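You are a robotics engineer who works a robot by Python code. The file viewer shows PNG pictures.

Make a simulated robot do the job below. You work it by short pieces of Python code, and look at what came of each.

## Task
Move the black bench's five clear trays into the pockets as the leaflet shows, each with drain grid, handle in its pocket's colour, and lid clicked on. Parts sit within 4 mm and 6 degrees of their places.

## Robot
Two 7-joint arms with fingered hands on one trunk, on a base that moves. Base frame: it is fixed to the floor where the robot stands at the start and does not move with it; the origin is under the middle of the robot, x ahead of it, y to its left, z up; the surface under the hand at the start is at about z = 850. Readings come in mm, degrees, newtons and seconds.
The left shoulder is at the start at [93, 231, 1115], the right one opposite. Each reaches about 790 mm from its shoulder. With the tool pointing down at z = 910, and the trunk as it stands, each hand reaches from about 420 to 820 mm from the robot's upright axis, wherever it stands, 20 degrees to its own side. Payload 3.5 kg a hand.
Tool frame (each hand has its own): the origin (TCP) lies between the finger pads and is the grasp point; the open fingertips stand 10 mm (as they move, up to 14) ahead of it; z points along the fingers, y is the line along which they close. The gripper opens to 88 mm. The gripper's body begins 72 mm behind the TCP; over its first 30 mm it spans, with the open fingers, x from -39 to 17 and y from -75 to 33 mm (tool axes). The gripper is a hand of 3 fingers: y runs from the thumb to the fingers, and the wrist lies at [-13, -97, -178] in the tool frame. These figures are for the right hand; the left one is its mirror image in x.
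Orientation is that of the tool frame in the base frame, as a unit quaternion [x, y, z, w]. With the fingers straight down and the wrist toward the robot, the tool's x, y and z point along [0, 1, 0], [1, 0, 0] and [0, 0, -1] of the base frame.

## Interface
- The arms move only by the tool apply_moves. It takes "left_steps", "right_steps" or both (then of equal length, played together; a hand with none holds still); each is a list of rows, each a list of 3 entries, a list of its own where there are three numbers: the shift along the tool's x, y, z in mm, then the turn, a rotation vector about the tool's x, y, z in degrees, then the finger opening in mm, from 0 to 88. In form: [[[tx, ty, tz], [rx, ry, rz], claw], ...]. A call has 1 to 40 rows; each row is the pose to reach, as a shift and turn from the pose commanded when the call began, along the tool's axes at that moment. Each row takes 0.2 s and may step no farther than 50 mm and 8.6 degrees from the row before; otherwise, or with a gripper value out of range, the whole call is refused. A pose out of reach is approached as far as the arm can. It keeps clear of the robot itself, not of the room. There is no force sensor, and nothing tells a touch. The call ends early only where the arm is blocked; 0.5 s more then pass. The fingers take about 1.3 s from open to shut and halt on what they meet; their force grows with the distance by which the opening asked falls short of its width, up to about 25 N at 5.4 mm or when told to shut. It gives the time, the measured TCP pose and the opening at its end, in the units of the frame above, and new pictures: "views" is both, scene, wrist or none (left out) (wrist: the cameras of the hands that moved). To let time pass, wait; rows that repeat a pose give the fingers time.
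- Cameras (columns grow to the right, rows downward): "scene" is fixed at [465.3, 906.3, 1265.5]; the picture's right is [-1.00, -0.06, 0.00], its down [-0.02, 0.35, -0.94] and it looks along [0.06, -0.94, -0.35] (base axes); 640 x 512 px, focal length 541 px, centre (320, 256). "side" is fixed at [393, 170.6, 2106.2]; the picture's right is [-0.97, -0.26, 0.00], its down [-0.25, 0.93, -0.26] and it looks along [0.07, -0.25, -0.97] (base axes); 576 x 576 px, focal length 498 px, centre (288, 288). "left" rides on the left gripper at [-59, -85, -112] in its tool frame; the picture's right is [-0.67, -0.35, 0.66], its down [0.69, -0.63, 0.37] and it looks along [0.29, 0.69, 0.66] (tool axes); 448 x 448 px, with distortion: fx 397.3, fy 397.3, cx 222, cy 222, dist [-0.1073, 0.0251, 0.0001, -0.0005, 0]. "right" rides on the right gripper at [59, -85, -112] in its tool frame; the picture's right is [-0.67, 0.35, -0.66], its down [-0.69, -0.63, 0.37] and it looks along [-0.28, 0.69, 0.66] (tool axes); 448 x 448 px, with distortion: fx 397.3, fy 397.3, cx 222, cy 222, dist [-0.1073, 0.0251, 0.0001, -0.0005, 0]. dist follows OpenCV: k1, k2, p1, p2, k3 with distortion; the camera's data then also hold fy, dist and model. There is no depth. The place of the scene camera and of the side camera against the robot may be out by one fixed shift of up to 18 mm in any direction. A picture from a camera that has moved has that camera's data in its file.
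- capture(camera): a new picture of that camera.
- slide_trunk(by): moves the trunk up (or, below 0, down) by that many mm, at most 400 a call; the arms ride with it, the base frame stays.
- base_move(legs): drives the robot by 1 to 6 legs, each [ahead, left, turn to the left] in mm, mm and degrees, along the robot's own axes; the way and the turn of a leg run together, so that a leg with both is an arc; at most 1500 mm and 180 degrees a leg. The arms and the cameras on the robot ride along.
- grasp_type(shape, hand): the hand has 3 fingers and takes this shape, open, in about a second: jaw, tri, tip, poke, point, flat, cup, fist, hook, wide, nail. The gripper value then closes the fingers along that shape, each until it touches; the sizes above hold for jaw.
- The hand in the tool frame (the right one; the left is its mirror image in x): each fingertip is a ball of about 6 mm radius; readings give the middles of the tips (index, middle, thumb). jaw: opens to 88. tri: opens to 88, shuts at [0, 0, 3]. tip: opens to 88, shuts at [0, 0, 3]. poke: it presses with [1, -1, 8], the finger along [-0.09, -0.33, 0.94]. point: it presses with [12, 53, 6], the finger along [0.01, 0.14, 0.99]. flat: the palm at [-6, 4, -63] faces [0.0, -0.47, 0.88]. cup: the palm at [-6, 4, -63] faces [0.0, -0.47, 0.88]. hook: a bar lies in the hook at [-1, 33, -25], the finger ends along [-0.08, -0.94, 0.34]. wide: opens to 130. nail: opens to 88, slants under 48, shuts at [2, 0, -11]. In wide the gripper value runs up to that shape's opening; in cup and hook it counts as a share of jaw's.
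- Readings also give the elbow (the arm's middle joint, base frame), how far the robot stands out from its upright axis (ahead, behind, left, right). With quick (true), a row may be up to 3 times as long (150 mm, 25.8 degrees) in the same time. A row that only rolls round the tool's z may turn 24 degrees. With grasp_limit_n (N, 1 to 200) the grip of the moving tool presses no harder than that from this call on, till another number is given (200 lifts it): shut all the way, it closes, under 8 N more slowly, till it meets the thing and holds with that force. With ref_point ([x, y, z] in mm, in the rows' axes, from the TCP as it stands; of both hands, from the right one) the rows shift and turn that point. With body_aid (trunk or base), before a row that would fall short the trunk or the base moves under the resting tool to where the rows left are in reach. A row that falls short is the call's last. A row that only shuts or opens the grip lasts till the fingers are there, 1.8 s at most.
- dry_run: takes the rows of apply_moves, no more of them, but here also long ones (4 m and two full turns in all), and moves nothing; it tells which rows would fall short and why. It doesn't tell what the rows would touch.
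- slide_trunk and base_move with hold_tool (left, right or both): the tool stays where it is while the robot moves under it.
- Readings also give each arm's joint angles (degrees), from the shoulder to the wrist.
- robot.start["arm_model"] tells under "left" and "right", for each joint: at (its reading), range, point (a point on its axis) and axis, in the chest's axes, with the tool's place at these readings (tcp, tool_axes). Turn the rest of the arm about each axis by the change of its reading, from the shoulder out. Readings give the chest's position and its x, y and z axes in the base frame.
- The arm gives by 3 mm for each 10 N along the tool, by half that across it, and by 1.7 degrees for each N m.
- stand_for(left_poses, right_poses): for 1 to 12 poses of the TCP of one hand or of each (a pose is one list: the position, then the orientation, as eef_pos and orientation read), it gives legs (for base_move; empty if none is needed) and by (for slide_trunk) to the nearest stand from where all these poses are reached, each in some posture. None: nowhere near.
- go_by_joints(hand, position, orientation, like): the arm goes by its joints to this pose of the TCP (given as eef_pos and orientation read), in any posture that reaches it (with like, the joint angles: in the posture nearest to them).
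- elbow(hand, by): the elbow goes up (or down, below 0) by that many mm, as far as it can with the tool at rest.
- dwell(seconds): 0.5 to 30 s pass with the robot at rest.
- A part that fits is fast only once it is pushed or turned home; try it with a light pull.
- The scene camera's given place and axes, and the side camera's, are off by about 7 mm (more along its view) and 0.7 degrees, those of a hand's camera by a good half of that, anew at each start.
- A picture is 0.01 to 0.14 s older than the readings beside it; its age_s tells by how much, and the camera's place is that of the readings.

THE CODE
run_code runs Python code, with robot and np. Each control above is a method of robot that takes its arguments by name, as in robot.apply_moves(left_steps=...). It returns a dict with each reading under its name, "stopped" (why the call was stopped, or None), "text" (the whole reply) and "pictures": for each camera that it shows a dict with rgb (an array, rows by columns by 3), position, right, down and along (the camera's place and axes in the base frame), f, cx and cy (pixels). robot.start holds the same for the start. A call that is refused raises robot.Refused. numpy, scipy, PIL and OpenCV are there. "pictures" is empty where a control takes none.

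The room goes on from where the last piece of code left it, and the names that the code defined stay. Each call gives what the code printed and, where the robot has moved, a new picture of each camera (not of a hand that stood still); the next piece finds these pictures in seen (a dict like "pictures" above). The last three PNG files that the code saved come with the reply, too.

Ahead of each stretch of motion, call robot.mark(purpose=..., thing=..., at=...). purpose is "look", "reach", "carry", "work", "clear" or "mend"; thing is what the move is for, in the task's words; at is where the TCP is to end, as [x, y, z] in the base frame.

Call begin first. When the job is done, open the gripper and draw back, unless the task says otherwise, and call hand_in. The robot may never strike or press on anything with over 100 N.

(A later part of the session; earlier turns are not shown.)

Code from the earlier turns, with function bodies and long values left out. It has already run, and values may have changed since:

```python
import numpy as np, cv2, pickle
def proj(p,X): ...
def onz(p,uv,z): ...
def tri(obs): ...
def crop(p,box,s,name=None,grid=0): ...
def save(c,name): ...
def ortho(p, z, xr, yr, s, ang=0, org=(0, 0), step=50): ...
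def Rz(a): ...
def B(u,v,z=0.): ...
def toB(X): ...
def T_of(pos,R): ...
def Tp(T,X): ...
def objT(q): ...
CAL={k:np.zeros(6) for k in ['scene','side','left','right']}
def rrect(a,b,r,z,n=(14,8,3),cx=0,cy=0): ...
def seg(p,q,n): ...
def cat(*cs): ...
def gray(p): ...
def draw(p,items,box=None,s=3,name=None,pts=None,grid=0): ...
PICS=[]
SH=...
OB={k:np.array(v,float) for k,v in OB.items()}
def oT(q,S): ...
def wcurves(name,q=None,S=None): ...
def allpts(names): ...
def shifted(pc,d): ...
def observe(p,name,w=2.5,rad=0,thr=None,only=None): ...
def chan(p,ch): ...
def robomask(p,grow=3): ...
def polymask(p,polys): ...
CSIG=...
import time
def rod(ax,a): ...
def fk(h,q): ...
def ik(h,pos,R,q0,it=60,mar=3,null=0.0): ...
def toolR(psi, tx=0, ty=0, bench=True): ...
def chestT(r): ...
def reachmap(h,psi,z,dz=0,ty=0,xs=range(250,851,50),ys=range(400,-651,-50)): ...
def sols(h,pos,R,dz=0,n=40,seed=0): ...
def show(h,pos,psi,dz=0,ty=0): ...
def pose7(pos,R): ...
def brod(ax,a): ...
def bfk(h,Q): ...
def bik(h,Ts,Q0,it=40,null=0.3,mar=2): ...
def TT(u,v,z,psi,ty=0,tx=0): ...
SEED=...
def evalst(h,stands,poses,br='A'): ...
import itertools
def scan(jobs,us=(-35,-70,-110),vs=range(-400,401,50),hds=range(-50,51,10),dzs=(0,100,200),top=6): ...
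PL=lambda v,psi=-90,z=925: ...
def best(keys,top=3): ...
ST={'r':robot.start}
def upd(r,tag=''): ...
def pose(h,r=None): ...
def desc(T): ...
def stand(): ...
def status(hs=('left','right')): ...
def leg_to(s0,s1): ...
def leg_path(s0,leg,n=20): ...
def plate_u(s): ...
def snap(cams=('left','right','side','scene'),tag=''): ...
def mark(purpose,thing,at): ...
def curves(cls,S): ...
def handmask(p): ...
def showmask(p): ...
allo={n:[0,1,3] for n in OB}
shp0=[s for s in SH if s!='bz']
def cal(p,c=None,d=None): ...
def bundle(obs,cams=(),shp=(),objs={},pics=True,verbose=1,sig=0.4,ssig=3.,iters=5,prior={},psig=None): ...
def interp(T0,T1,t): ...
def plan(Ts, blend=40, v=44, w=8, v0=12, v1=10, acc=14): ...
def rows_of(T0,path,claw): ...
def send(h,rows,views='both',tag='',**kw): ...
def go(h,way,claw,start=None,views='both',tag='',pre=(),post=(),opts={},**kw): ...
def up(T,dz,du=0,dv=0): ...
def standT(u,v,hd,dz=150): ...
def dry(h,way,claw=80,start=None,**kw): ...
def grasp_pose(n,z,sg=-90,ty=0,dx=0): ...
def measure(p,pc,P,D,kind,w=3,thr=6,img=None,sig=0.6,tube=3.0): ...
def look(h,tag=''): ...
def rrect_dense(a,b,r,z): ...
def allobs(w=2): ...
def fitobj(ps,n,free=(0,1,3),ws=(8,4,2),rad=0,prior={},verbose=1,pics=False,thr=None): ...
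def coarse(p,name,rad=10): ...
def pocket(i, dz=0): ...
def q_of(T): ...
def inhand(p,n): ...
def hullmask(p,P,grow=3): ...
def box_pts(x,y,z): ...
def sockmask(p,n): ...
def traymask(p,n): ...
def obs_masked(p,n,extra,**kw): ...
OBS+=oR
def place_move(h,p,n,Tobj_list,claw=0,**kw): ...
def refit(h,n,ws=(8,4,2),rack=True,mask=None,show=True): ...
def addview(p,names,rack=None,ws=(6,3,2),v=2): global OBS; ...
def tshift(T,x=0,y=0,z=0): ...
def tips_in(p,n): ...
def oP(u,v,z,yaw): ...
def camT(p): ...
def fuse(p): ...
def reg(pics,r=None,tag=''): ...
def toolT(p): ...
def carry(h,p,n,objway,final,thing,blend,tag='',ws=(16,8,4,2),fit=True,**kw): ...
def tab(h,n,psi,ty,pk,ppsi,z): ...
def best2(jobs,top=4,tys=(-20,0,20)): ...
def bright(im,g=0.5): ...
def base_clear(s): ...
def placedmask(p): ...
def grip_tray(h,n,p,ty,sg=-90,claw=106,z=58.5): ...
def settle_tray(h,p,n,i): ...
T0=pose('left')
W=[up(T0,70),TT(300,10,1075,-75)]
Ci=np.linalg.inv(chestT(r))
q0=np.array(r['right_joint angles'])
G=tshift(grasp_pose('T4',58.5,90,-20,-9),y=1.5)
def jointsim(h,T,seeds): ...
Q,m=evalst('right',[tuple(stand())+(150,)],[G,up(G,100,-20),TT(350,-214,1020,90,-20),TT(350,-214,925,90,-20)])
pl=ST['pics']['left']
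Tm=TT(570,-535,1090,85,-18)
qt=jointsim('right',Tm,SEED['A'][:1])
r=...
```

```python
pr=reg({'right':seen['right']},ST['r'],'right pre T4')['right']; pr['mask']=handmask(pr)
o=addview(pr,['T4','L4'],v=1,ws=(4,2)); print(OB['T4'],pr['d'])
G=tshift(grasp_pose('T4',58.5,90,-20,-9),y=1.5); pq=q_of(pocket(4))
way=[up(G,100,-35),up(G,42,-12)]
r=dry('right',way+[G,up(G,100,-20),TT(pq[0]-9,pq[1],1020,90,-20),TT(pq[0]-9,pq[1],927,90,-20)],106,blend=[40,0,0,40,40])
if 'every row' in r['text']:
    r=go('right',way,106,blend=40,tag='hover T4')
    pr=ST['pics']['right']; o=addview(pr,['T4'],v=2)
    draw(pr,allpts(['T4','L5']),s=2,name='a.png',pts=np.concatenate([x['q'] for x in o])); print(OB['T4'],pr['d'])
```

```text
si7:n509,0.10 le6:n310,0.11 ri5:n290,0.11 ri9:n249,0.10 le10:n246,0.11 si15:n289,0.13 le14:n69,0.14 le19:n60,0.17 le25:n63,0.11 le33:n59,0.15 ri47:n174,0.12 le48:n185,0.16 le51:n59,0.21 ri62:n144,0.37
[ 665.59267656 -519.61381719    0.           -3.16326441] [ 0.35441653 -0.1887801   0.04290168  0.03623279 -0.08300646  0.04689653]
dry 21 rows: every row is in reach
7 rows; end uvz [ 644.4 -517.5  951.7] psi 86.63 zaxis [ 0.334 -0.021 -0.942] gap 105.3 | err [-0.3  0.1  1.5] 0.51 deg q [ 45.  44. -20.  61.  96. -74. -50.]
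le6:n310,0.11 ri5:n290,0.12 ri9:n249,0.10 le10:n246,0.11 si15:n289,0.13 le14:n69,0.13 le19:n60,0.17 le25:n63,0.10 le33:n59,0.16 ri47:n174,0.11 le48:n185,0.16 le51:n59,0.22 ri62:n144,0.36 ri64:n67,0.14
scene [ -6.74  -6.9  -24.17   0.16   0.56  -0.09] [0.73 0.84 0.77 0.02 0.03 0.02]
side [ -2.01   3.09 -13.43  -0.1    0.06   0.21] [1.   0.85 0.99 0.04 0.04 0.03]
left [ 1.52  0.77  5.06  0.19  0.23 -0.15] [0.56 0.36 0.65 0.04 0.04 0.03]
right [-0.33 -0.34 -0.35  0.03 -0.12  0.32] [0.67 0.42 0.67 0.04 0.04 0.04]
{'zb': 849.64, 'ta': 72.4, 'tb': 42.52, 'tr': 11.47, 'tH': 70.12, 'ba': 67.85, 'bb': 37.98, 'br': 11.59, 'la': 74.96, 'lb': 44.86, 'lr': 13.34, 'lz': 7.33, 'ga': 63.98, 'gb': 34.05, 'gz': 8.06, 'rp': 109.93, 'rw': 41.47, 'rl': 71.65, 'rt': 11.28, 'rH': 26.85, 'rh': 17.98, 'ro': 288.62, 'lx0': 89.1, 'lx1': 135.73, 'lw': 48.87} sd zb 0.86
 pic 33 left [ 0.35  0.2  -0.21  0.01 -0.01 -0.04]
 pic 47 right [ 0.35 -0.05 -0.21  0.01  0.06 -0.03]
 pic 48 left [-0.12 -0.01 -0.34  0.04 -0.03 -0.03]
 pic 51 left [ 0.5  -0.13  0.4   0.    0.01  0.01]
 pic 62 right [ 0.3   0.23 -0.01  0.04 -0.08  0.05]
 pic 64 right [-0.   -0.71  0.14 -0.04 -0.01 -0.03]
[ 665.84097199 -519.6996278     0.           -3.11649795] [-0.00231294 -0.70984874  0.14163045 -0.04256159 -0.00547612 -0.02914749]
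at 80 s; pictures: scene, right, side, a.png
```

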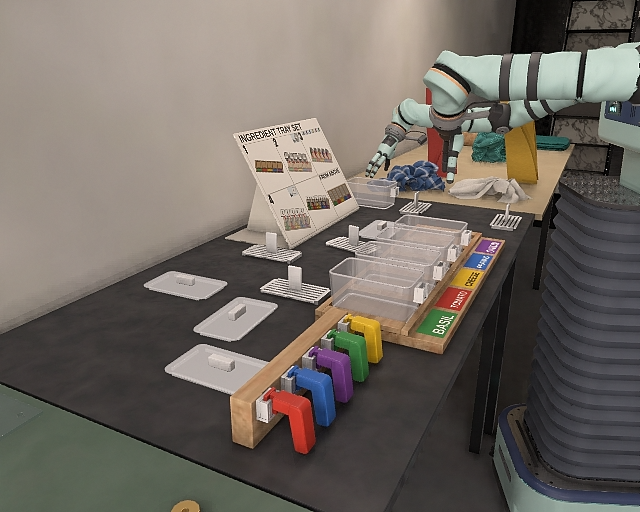

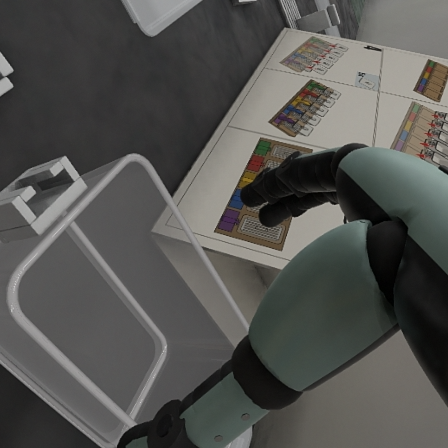

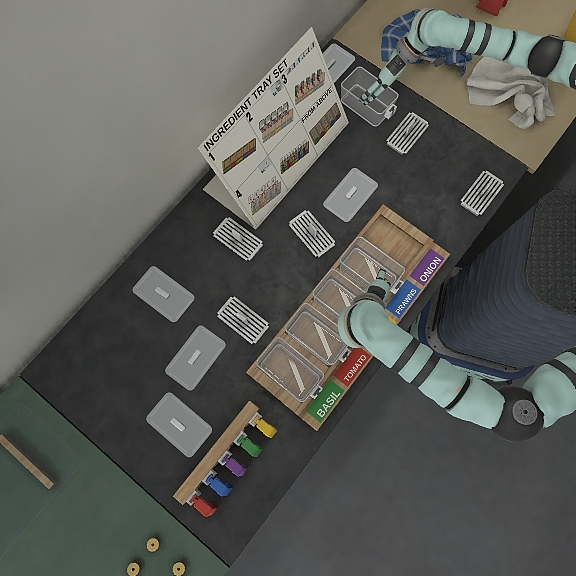

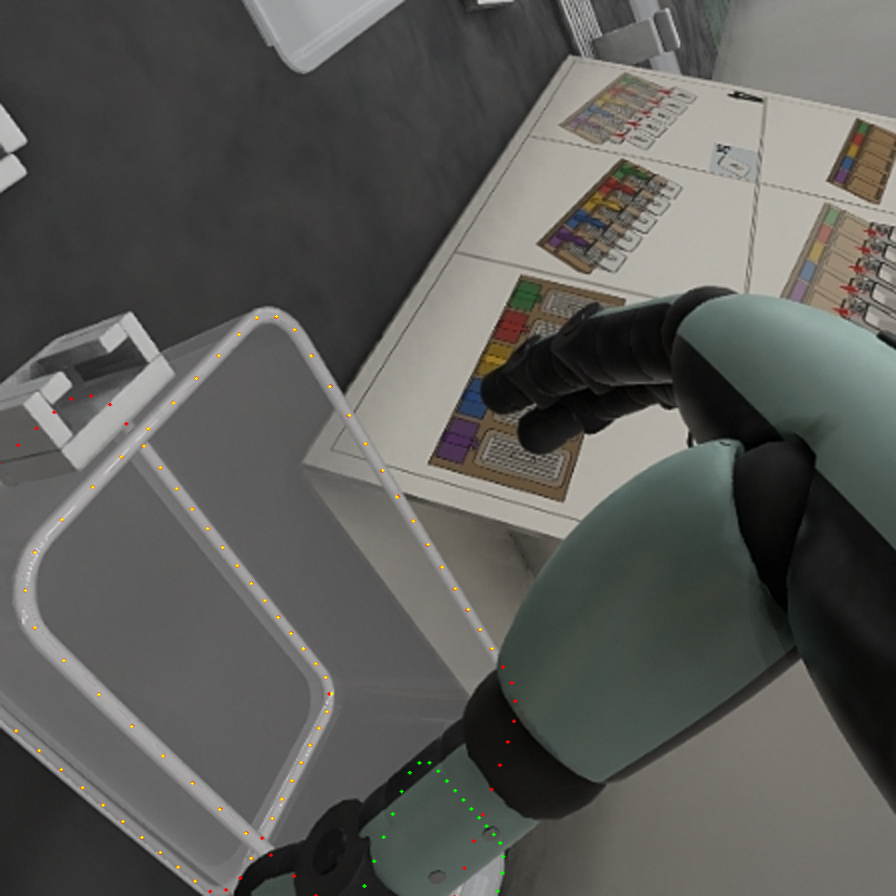

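```python
CSIG['left']=CSIG['right']=[3,3,5,.35,.35,.35]
bundle(OBS,cams=list(CAL),shp=shp0,objs=allo,verbose=1,iters=3); print(CAL['left'],CAL['right'],SH['zb'])
pr=grip_tray('right','T4',pr,-20,sg=90,claw=106,z=58)
```

```text
le6:n310,0.11 ri5:n290,0.11 ri9:n249,0.10 le10:n246,0.11 si15:n289,0.13 le14:n69,0.13 le19:n60,0.17 le25:n63,0.10 le33:n59,0.16 ri47:n174,0.11 le48:n185,0.16 le51:n59,0.22 ri62:n144,0.36 ri64:n67,0.14
[ 1.74893493  0.89992994  5.37354067  0.1902413   0.22996225 -0.15261259] [-0.59451459 -0.24757906 -0.07386331  0.03337175 -0.12329215  0.32360404] 849.2500685949016
4 rows; end uvz [ 657.7 -517.3  905.8] psi 86.75 zaxis [ 0.343 -0.017 -0.939] gap 98.0 | err [ 0.7  0.4 -1.5] 0.22 deg q [ 47.  38. -19.  48.  94. -69. -62.]
ri66:n54,0.28
T4h [ 666.29 -521.36    0.57   -3.4     0.12   -0.11] [0.08 0.07 0.09 0.07 0.05 0.04]
tips in part [[-13.4, 56.2, 55.1], [1.7, 48.9, 57.2], [-9.4, -55.7, 60.4]]
at 82 s; pictures: scene, right, side, a.png
```

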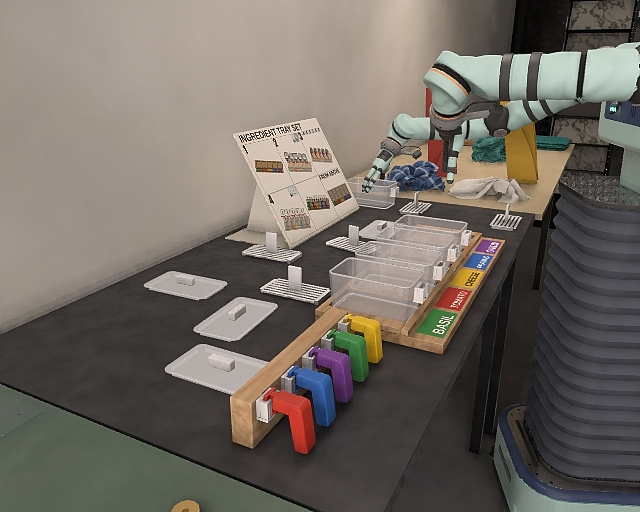

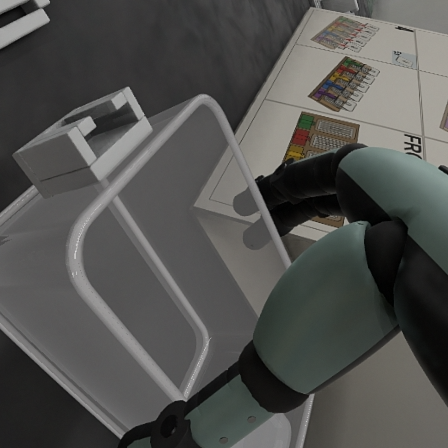

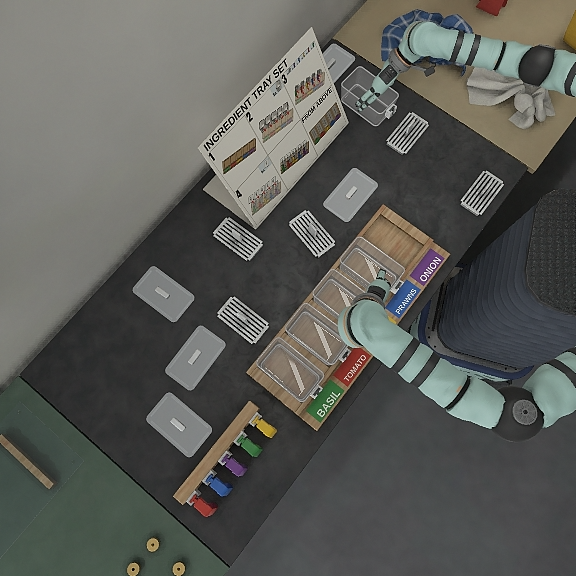

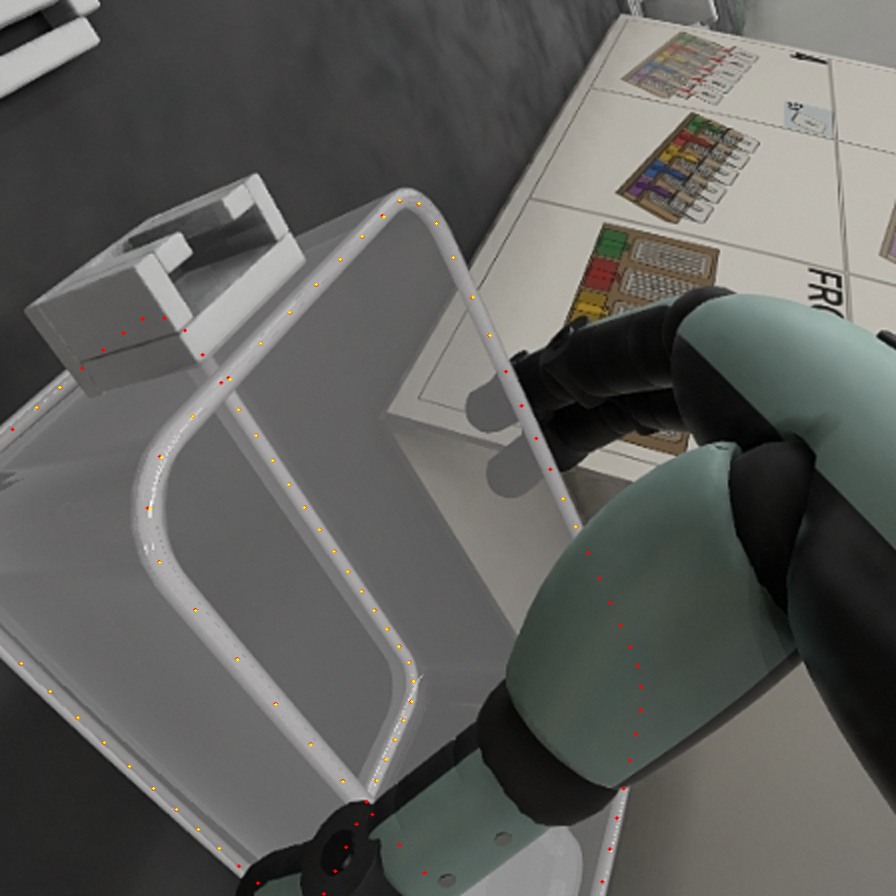

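```python
T0=pose('right'); r=send('right',rows_of(T0,[T0]*3,0),tag='grip T4 b'); print(r['clock'],r['right_finger_gap'],r['right_fingertips'])
pr=refit('right','T4h',rack=False); tips_in(pr,'T4h')
```

```text
82.7 85.0 [[5.4, 48.8, 2.3], [-8.7, 43.9, 3.5], [-1.8, -52.1, 0.1]]
ri68:n55,0.22
T4h [ 666.04 -521.04    0.15   -3.68    0.1    -0.08] [0.08 0.07 0.09 0.07 0.05 0.05]
tips in part [[-13.0, 51.1, 54.8], [0.7, 46.4, 58.6], [-6.0, -49.7, 60.2]]
at 83 s; pictures: scene, right, side, a.png
```

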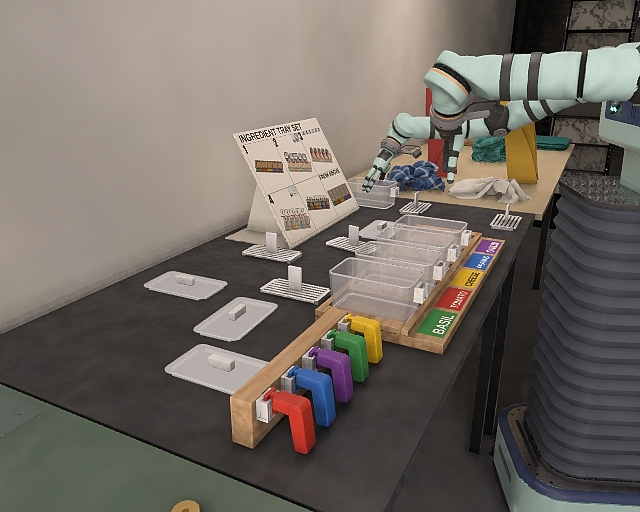

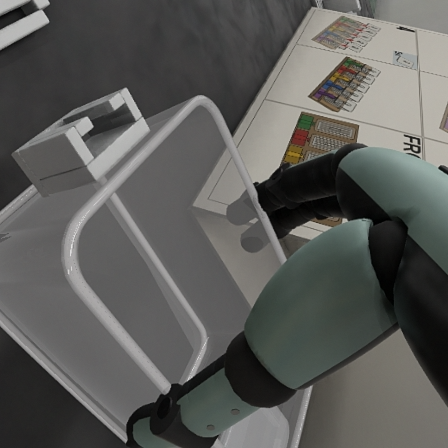

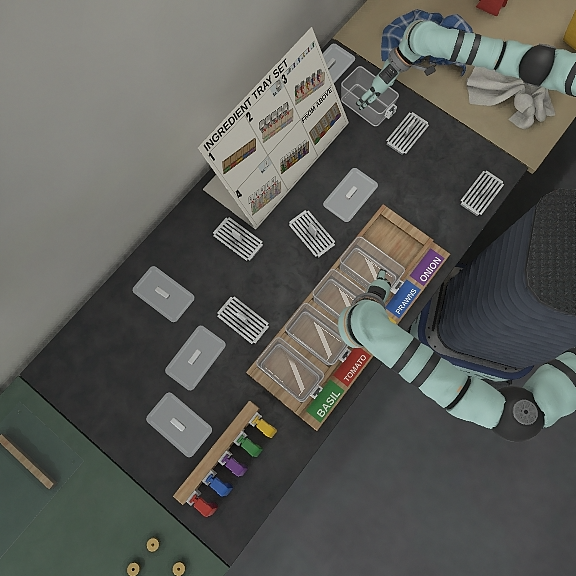

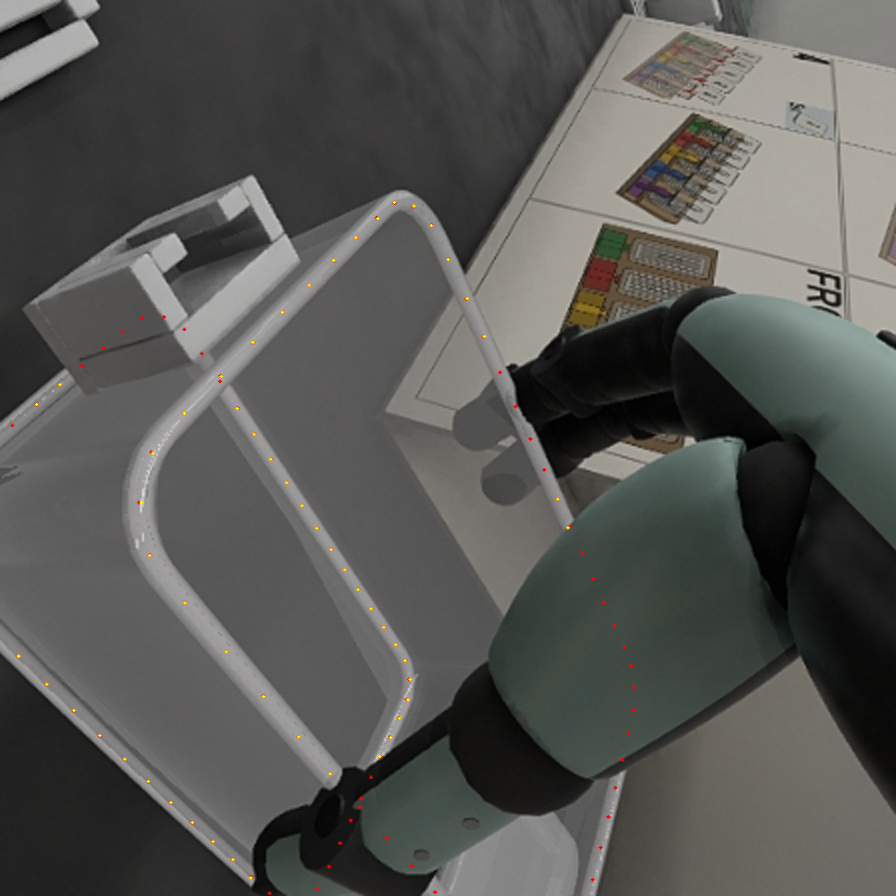

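```python
q=OB['T4h']; pq=q_of(pocket(4))
pr=carry('right',pr,'T4h',[oP(q[0]-8,q[1]-2,88,q[3]),oP(520,-475,100,-2),oP(pq[0]+3,pq[1]-12,90,0),pocket(4,9+13)],pocket(4),'clear tray',[35,80,35],tag='T4 over pocket')
```

```text
dry 16 rows: every row is in reach
17 rows; end uvz [ 350.7 -208.6  949.4] psi 90.09 zaxis [ 0.345  0.004 -0.939] gap 76.6 | err [0.1 3.1 0.9] 0.67 deg q [ 47.  16. -50.  98.  52. -83.  19.]
ri70:n50,0.19
T4h [ 360.97 -208.29   37.83   -0.88    2.43   -2.11] [0.1  0.08 0.11 0.07 0.05 0.07]
pic d [-1.14 -0.17  0.14 -0.05 -0.07  0.01] 54
tips in part [[-13.3, 49.4, 55.3], [0.8, 45.6, 57.9], [-7.8, -51.6, 62.3]]
goal [ 358.77 -214.14   17.98   -0.28    0.      0.  ]
at 87 s; pictures: scene, right, side, a.png
```

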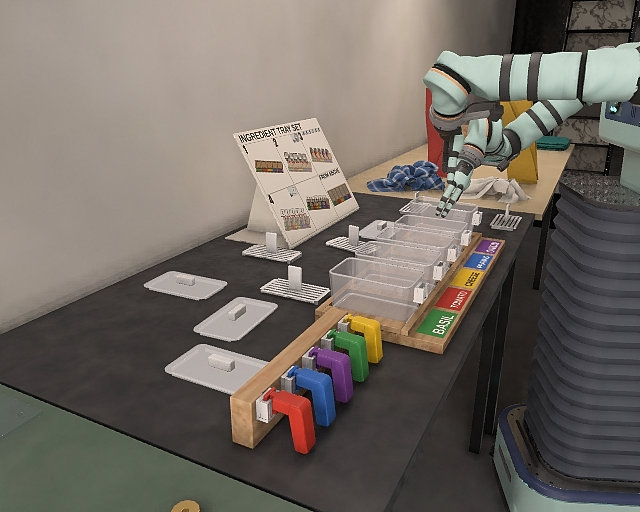

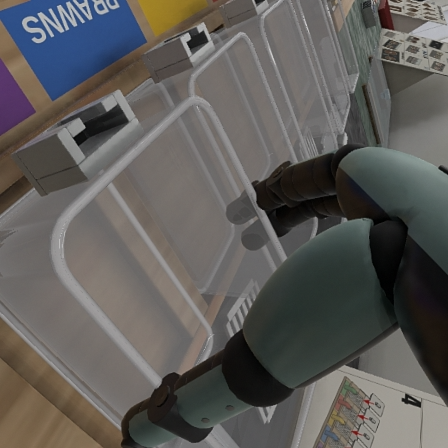

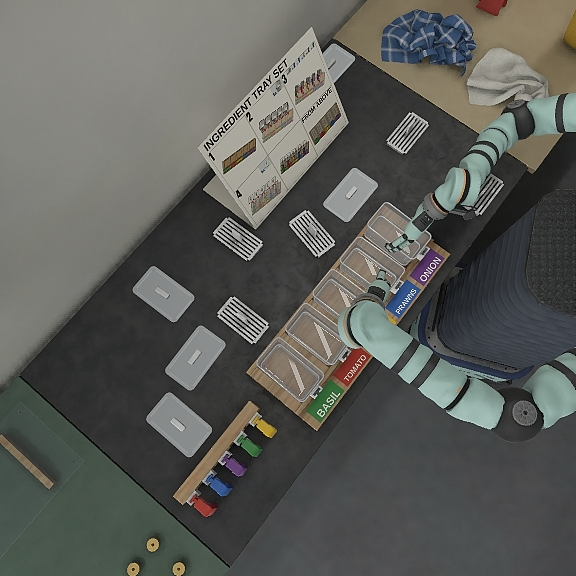

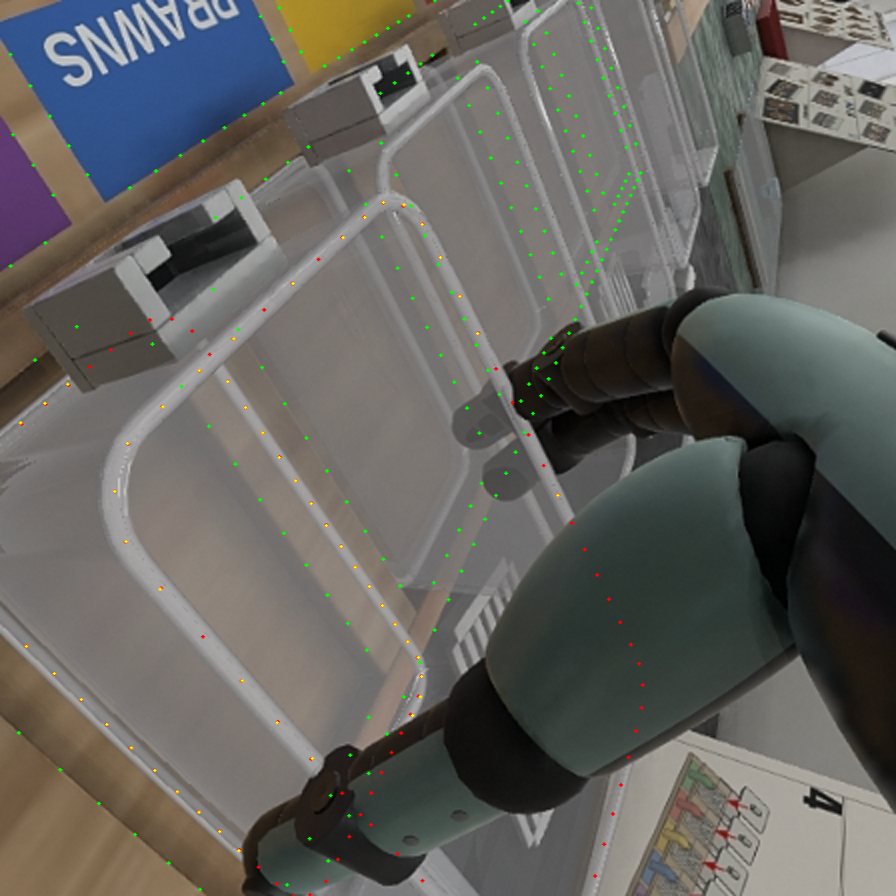

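```python
def refit(h,n,ws=(8,4,2),rack=True,mask=None,show=True,free=range(6),thr=None):
    p=ST['pics'][h]
    if rack:
        m=(mask or traymask)(p,n)|placedmask(p)
        for w in (3,2):
            oR=obs_masked(p,'R',m,w=w,thr=5)
            if oR: bundle(oR,verbose=0,iters=3)
    o=fitobj(p,n,free=free,ws=ws,thr=thr)
    if rack: print('pic d',np.round(p.get('d',np.zeros(6)),2),sum(len(x['idx']) for x in oR))
    if show: draw(p,allpts([n,'R']),s=2,name='a.png',pts=np.concatenate([x['q'] for x in o]))
    return p
pr=refit('right','T4h',show=False)
pr=settle_tray('right',pr,'T4h',4)
```

```text
ri70:n50,0.19
T4h [ 360.95 -208.3    37.83   -0.9     2.43   -2.13] [0.1  0.08 0.11 0.07 0.05 0.07]
pic d [-1.17 -0.26  0.14 -0.07 -0.06  0.01] 36
2 rows; end uvz [ 349.5 -214.7  940.9] psi 91.08 zaxis [ 0.31  -0.031 -0.95 ] gap 76.6 | err [-1.2 -1.5  0. ] 0.42 deg q [ 48.  16. -50.  96.  56. -84.  18.]
ri72:n47,0.23
T4h [ 358.59 -215.45   30.29    0.07    0.05   -0.05] [0.09 0.08 0.11 0.07 0.06 0.06]
pic d [-0.17  0.3   0.16 -0.09 -0.01  0.02] 32
off [-0.18 -1.31 12.31  0.35  0.05 -0.05]
3 rows; end uvz [ 349.5 -212.8  929.4] psi 90.50 zaxis [ 0.31  -0.032 -0.95 ] gap 76.6 | err [-1.2  0.4  1.2] 0.26 deg q [ 47.  16. -51.  95.  54. -82.  18.]
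ri74:n50,0.38
T4h [ 358.44 -214.55   18.93   -0.43    0.04   -0.24] [0.09 0.08 0.11 0.07 0.06 0.06]
pic d [-0.16 -0.24  0.24 -0.04 -0.03  0.01] 25
off [-0.33 -0.41  0.94 -0.15  0.04 -0.24]
at 89 s; pictures: scene, right, side, a.png
```

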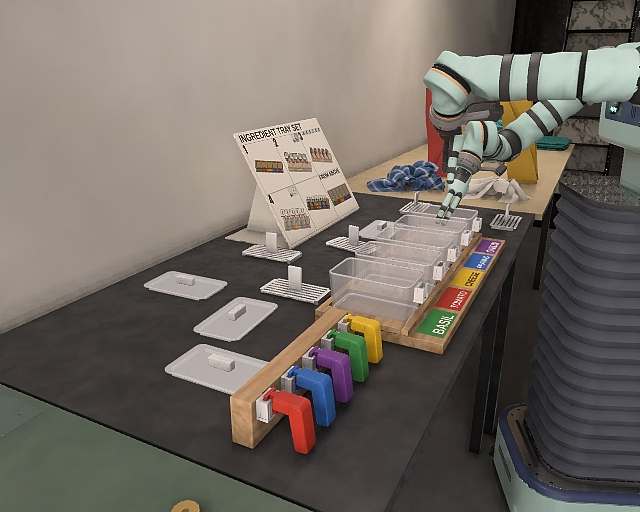

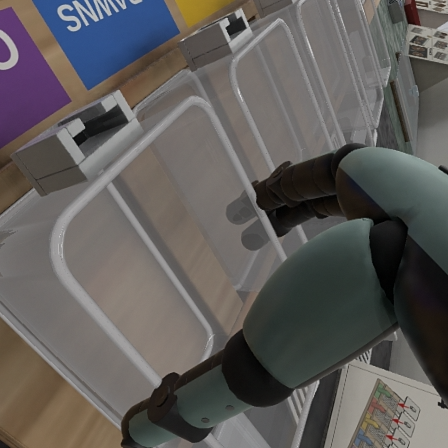

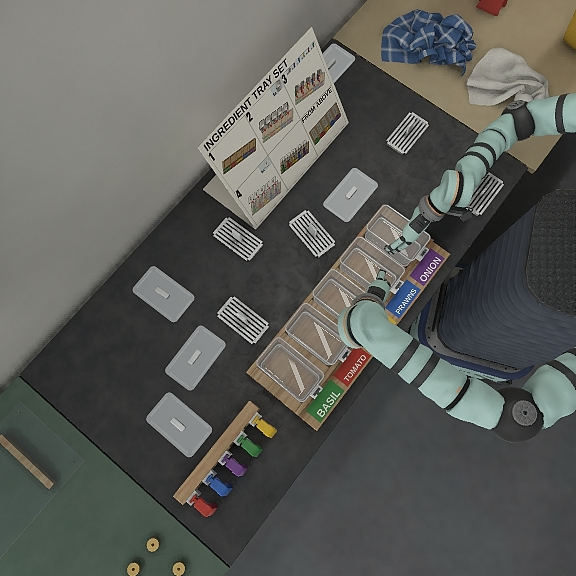

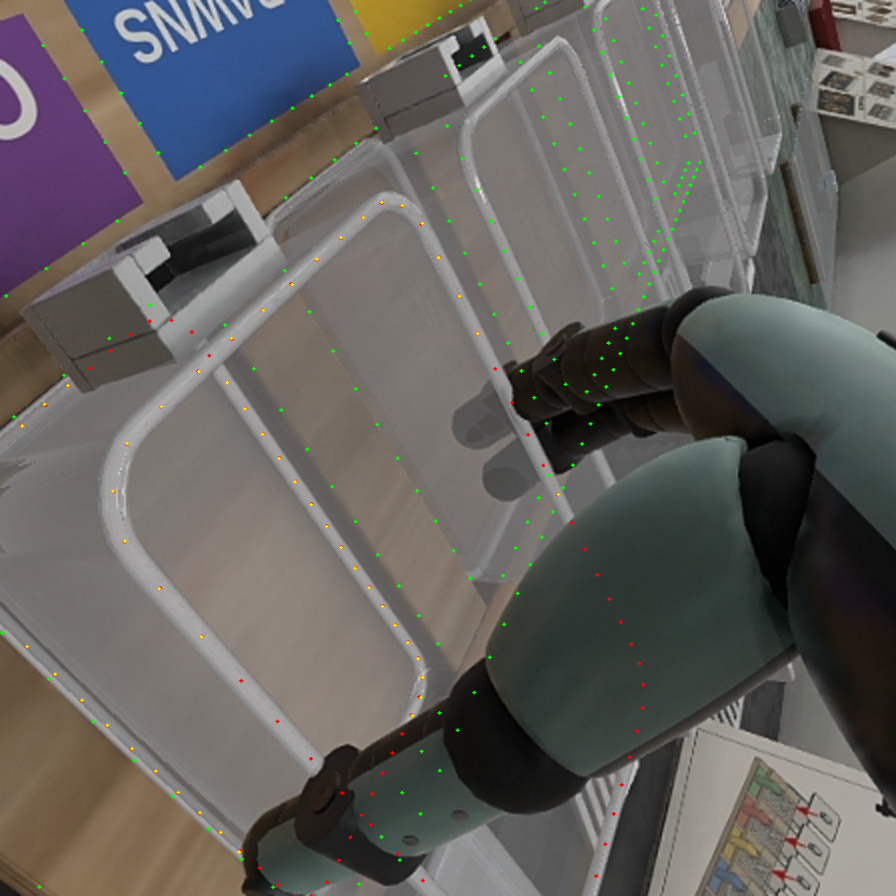

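```python
OB['Tp4']=OB['T4h'].copy()
t=time.time()
stands=list(itertools.product((-40,-80,-120),range(-250,201,50),range(-45,46,15),(150,))); TAB2={}
here=tuple(stand())+(150,)
Q,m=evalst('right',[here],[TT(517,-515,900,0),TT(517,-515,1000,0),TT(359,-214,920,90),TT(359,-214,1010,90),TT(359,-104,920,90),TT(359,-104,1010,90),TT(250,-490,900,0),TT(250,-490,1000,0),TT(250,-490,900,0,20),TT(250,-490,1000,0,20)]); print(np.round(m))
J={'G5':('right','G5',0,3,90),'G3':('right','G3',77,2,90),'G2r':('right','G2',91,2,90),'G2l':('left','G2',-89,1,-90),'G1':('left','G1',-90,0,-90),'G3l':('left','G3',-103,1,-90),'G3l2':('left','G3',-103,2,-90)}
best2([J['G5'],J['G3'],J['G2l'],J['G1']])
best2([J['G5'],J['G2r'],J['G3l'],J['G1']])
best2([J['G5'],J['G3'],J['G1']])
best2([J['G2l'],J['G1']])
print(time.time()-t)
```

```text
[[43. 34. 51. 54. 27. 33.  4. -1. -1. -1.]]
[('right', 'G5', 0, 3, 90), ('right', 'G3', 77, 2, 90), ('left', 'G2', -89, 1, -90), ('left', 'G1', -90, 0, -90)]
   (-40, -250, -45, 150) [-1. -1. 17. 13.] [-20 -20  20  20]
   (-40, -250, -30, 150) [ 7. -1.  9. 19.] [-20 -20  20  20]
   (-40, -250, -15, 150) [-1. -1. -1. 24.] [-20 -20 -20  20]
   (-40, -250, 0, 150) [-1. 10. -1. -1.] [-20 -20 -20 -20]
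[('right', 'G5', 0, 3, 90), ('right', 'G2', 91, 2, 90), ('left', 'G3', -103, 1, -90), ('left', 'G1', -90, 0, -90)]
   (-40, -250, -45, 150) [-1. -1. 17. 13.] [-20 -20  20  20]
   (-40, -250, -30, 150) [ 7. -1. 24. 19.] [-20 -20  20  20]
   (-40, -250, -15, 150) [-1. -1. 28. 24.] [-20 -20  20  20]
   (-40, -250, 0, 150) [-1. -1. 37. -1.] [-20 -20  20 -20]
[('right', 'G5', 0, 3, 90), ('right', 'G3', 77, 2, 90), ('left', 'G1', -90, 0, -90)]
   (-80, 0, 0, 150) [29. 33. 30.] [ 20 -20  20]
   (-40, 100, 0, 150) [33. 32. 29.] [0 0 0]
   (-80, 200, 0, 150) [37. 28. 31.] [-20 -20  20]
   (-40, 50, 0, 150) [28. 34. 31.] [0 0 0]
[('left', 'G2', -89, 1, -90), ('left', 'G1', -90, 0, -90)]
   (-80, -200, -45, 150) [20. 19.] [20 20]
   (-40, -200, -30, 150) [16. 23.] [20 20]
   (-40, -200, -45, 150) [16. 15.] [20 20]
   (-80, -150, -45, 150) [13. 21.] [20 20]
28.137292861938477
at 89 s; pictures: none, as the robot has not moved
```

```python
t=time.time()
stands=list(itertools.product((-40,-80),range(-300,151,50),range(-45,46,15),(150,))); TAB2={}
GP={'G1':90,'G2':91,'G3':77,'G5':0}
opt={}
for g,psi in GP.items():
    for pk in range(4):
        c=[]
        for h in('left','right'):
            if h=='left' and g=='G5': continue
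            if (h=='left' and pk==3) : continue
            ps=psi if h=='right' else psi-180
            for ty in(-20,0,20): c.append((tab(h,g,ps,ty,pk,90 if h=='right' else -90,900),h,ty))
        opt[g,pk]=c
res=[]
for perm in itertools.permutations(range(4)):
    ms=[np.stack([c[0] for c in opt[g,pk]],1) for g,pk in zip(GP,perm)]
    m=np.stack([a.max(1) for a in ms],1); i=m.min(1).argmax()
    res.append((m[i].min(),stands[i],[(g,pk)+opt[g,pk][a[i].argmax()][1:]+(round(a[i].max()),) for g,pk,a in zip(GP,perm,ms)]))
for x in sorted(res,key=lambda x:-x[0])[:8]: print(x)
print(time.time()-t)
```

```text
(np.float64(21.810255485457233), (-40, 0, 30, 150), [('G1', 1, 'right', 0, 22), ('G2', 0, 'right', -20, 31), ('G3', 2, 'right', 20, 24), ('G5', 3, 'right', 20, 22)])
(np.float64(21.810255485457233), (-40, 0, 30, 150), [('G1', 1, 'right', 0, 22), ('G2', 0, 'right', -20, 31), ('G3', 3, 'right', 20, 22), ('G5', 2, 'right', 20, 24)])
(np.float64(21.695573441286527), (-40, 50, 30, 150), [('G1', 2, 'right', 20, 22), ('G2', 0, 'right', -20, 22), ('G3', 1, 'right', 20, 29), ('G5', 3, 'right', 20, 24)])
(np.float64(21.695573441286527), (-40, 50, 30, 150), [('G1', 2, 'right', 20, 22), ('G2', 0, 'right', -20, 22), ('G3', 3, 'right', 20, 24), ('G5', 1, 'right', 20, 24)])
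(np.float64(21.695573441286527), (-40, 50, 30, 150), [('G1', 3, 'right', 20, 24), ('G2', 0, 'right', -20, 22), ('G3', 1, 'right', 20, 29), ('G5', 2, 'right', 20, 22)])
(np.float64(21.695573441286527), (-40, 50, 30, 150), [('G1', 3, 'right', 20, 24), ('G2', 0, 'right', -20, 22), ('G3', 2, 'right', 20, 22), ('G5', 1, 'right', 20, 24)])
(np.float64(18.987652391501367), (-40, -50, 30, 150), [('G1', 0, 'right', -20, 42), ('G2', 1, 'right', -20, 19), ('G3', 2, 'right', 20, 28), ('G5', 3, 'right', 20, 20)])
(np.float64(18.987652391501367), (-40, -50, 30, 150), [('G1', 0, 'right', -20, 42), ('G2', 1, 'right', -20, 19), ('G3', 3, 'right', 20, 22), ('G5', 2, 'right', 20, 20)])
28.358206510543823
at 89 s; pictures: none, as the robot has not moved
```

```python
def ortho_obj(p,T,z,xr,yr,s,axis='z',step=10):
    # rectified view of a plane of the part's frame; right = first axis, up = second
    a=np.arange(xr[0],xr[1],1/s); b=np.arange(yr[1],yr[0],-1/s); A,Bq=np.meshgrid(a,b); Z=np.full_like(A,z)
    X=np.stack({'z':[A,Bq,Z],'y':[A,Z,Bq],'x':[Z,A,Bq]}[axis],-1)
    uv=proj(cal(p),Tp(T,X)).astype(np.float32); im=cv2.remap(p['rgb'],uv[...,0],uv[...,1],cv2.INTER_CUBIC)
    for u in range(int(np.ceil(xr[0]/step)*step),int(xr[1]),step):
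        r=int(round((u-xr[0])*s)); cv2.line(im,(r,0),(r,8),(255,255,0),1); cv2.putText(im,str(u),(r-10,20),0,0.4,(255,255,0),1)
        for v in range(int(np.ceil(yr[0]/step)*step),int(yr[1]),step): cv2.circle(im,(r,int(round((yr[1]-v)*s))),1,(255,0,0),-1)
    for v in range(int(np.ceil(yr[0]/step)*step),int(yr[1]),step):
        r=int(round((yr[1]-v)*s)); cv2.line(im,(0,r),(8,r),(255,255,0),1); cv2.putText(im,str(v),(10,r+4),0,0.4,(255,255,0),1)
    return im
Tg=oT(OB['G4'],SH)
save(np.vstack([ortho_obj(PICS[51],Tg,8,(-75,75),(-45,45),7),ortho_obj(PICS[47],Tg,8,(-75,75),(-45,45),7)]),'a.png')
save(np.hstack([ortho_obj(PICS[53],Tg,3,(-35,35),(-5,70),9,'y'),ortho_obj(PICS[14],oT(OB['G2'],SH),3,(-35,35),(-5,70),9,'y')]),'b.png')
save(np.hstack([ortho_obj(PICS[33],oT(OB['G2'],SH),-13,(-40,40),(-5,70),9,'x'),ortho_obj(PICS[51],Tg,58,(-35,35),(-37.5,37.5),9,'z')]),'c.png')
```

```text
at 89 s; pictures: a.png, b.png, c.png
```

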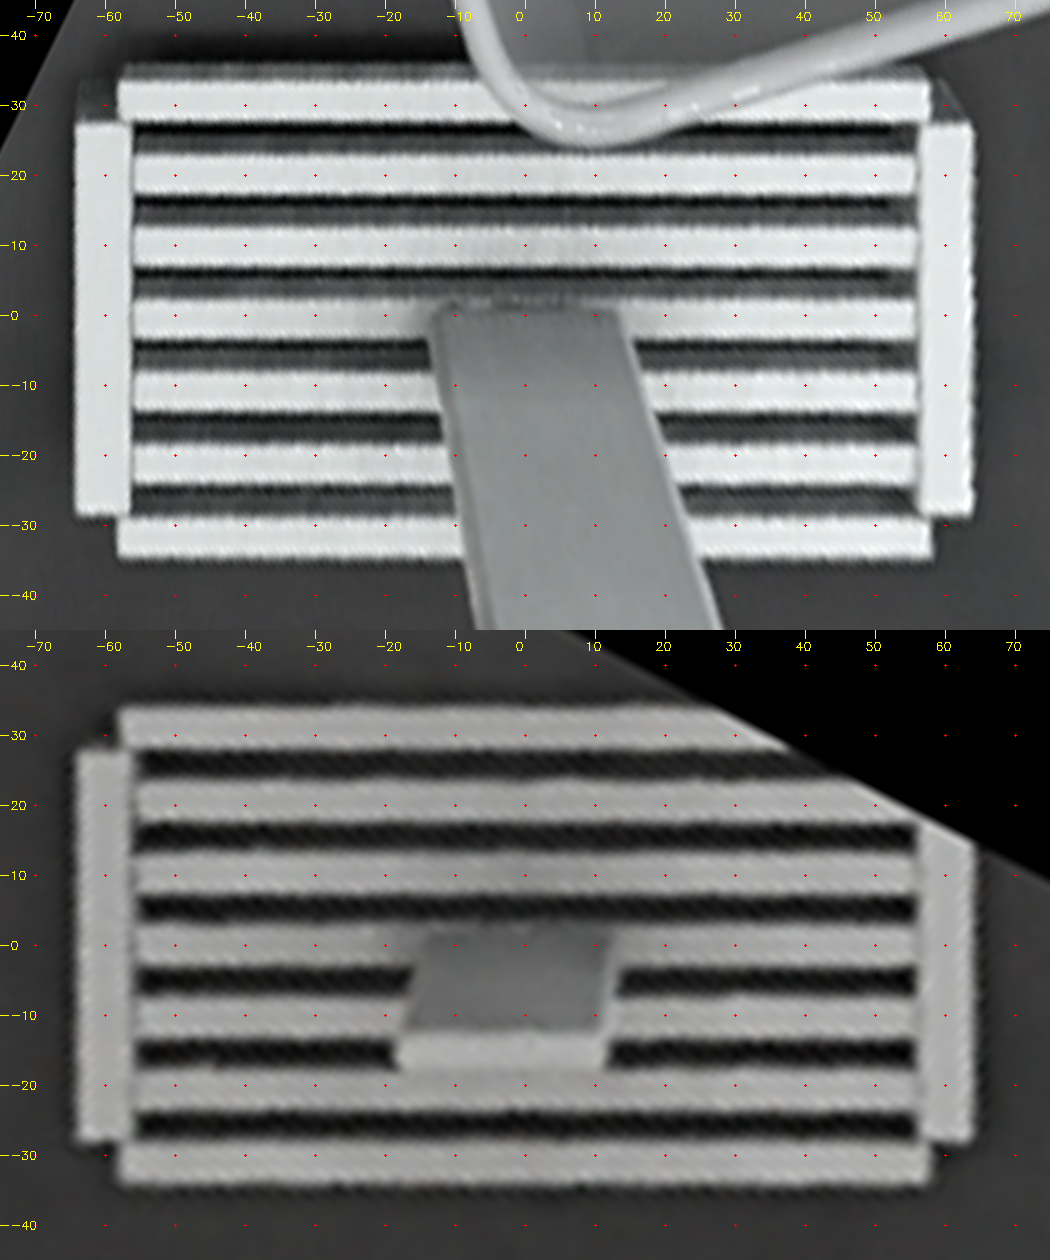

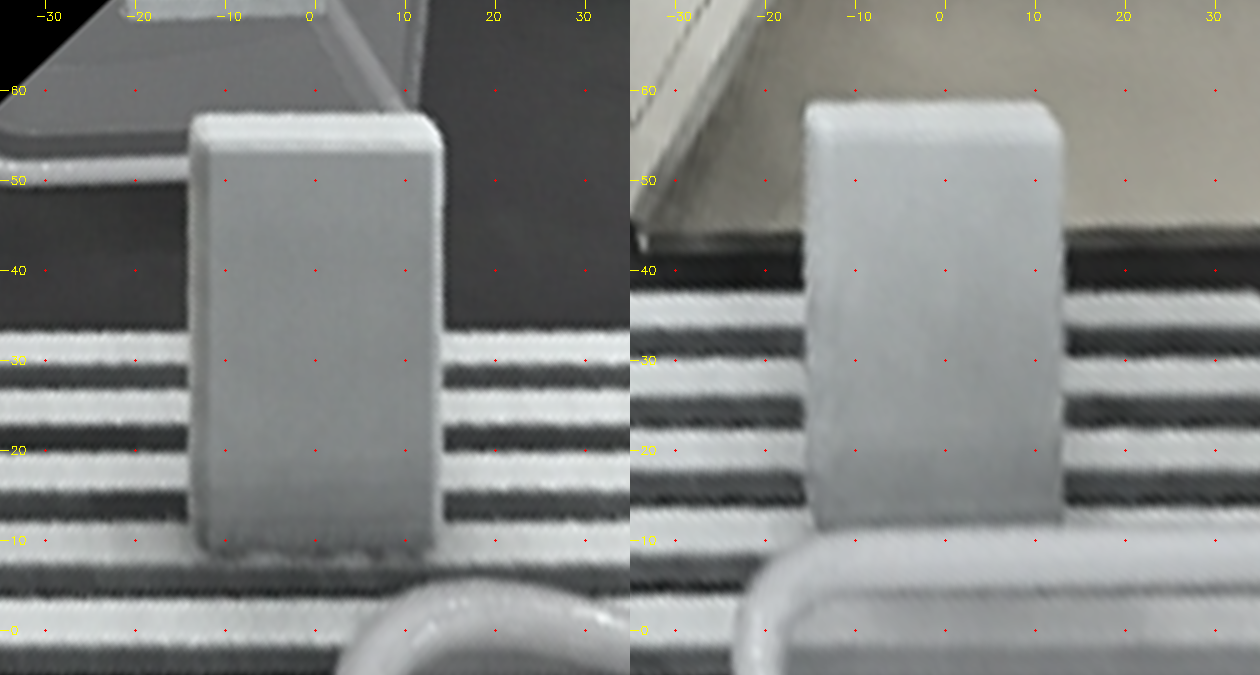

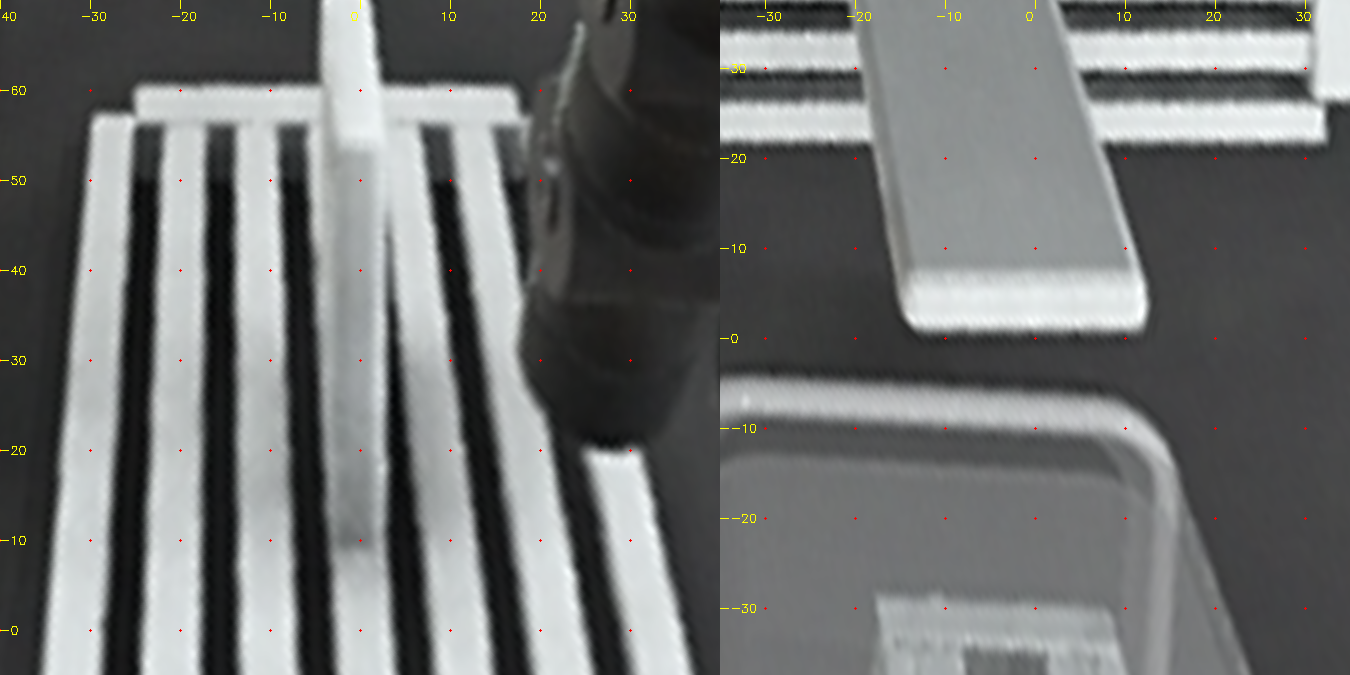

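```python
_curves1=curves
def curves(cls,S):
    c=_curves1(cls,S)
    if cls=='G':
        z=S['gz']; L=[]
        for k in range(-3,4):
            y=k*10.33
            for x0,x1 in((-52,-18),(18,52)):
                if k<3: L.append(seg([x1,y+3,z],[x0,y+3,z],3))
                if k>-3: L.append(seg([x0,y-3,z],[x1,y-3,z],3))
        c['bars']=(cat(*L),'in')
    return c
def tabmask(p,n): return hullmask(p,Tp(oT(OB[n],SH),box_pts((-14,14),(-3.5,3.5),(8,55))),3)
def grid_grasp(n,h,ty=0,flip=0):
    G=grasp_pose(n,43.5,(90 if h=='right' else -90)+flip,ty); 
    return tshift(G,x=2 if h=='right' else -2)
T0=pose('right'); G=grid_grasp('G4','right',0,180); print(desc(G))
W=[up(T0,65,-10),up(G,115,-25,50),up(G,38)]
r=dry('right',W+[G,up(G,110),TT(359,-214,1005,90),TT(359,-214,915,90)],30,blend=[25,50,0,0,40,40])
if 'every row' in r['text']:
    mark('clear','clear tray',W[0][:3,3]); r=send('right',rows_of(T0,[T0],97),views=None)
    mark('reach','drain grid',G[:3,3])
    path=plan([T0]+W,blend=[25,50],v0=8); cl=[97 if toB(T[:3,3])[2]<985 and i<5 else 30 for i,T in enumerate(path)]; print(cl)
    r=send('right',rows_of(T0,path,cl),tag='hover G4'); print(desc(pose('right')),r['right_finger_gap'],r['right_fingertips'])
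    pr=ST['pics']['right']; pr['mask']|=tabmask(pr,'G4')
    o=addview(pr,['G4'],v=1,ws=(4,2)); print(OB['G4'],pr['d'])
    draw(pr,allpts(['G4','L5']),s=2,name='a.png',pts=np.concatenate([x['q'] for x in o]))
```

```text
uvz [ 516.8 -514.5  892.8] psi 0.18 zaxis [ 0.  0. -1.]
dry 33 rows: every row is in reach
[97, 97, 30, 30, 30, 30, 30, 30, 30, 30, 30, 30, 30, 30, 30, 30, 30]
uvz [ 517.5 -515.9  933.4] psi 0.24 zaxis [-0.001 -0.002 -1.   ] 31.5 [[4.9, 21.2, 2.6], [-9.4, 21.8, 2.3], [-0.7, -21.6, 2.1]]
ri5:n290,0.12 ri9:n249,0.10 le10:n246,0.11 si15:n289,0.13 le14:n69,0.13 le19:n60,0.18 le25:n63,0.10 le33:n59,0.16 ri47:n174,0.12 le48:n185,0.16 le51:n59,0.22 ri62:n144,0.37 ri64:n67,0.16 ri76:n75,0.37
[ 516.85334445 -516.37635899    0.           90.13650981] [-0.56198913  0.29857214  0.5684991  -0.00484716 -0.03275002  0.00603633]
at 94 s; pictures: scene, right, side, a.png
```

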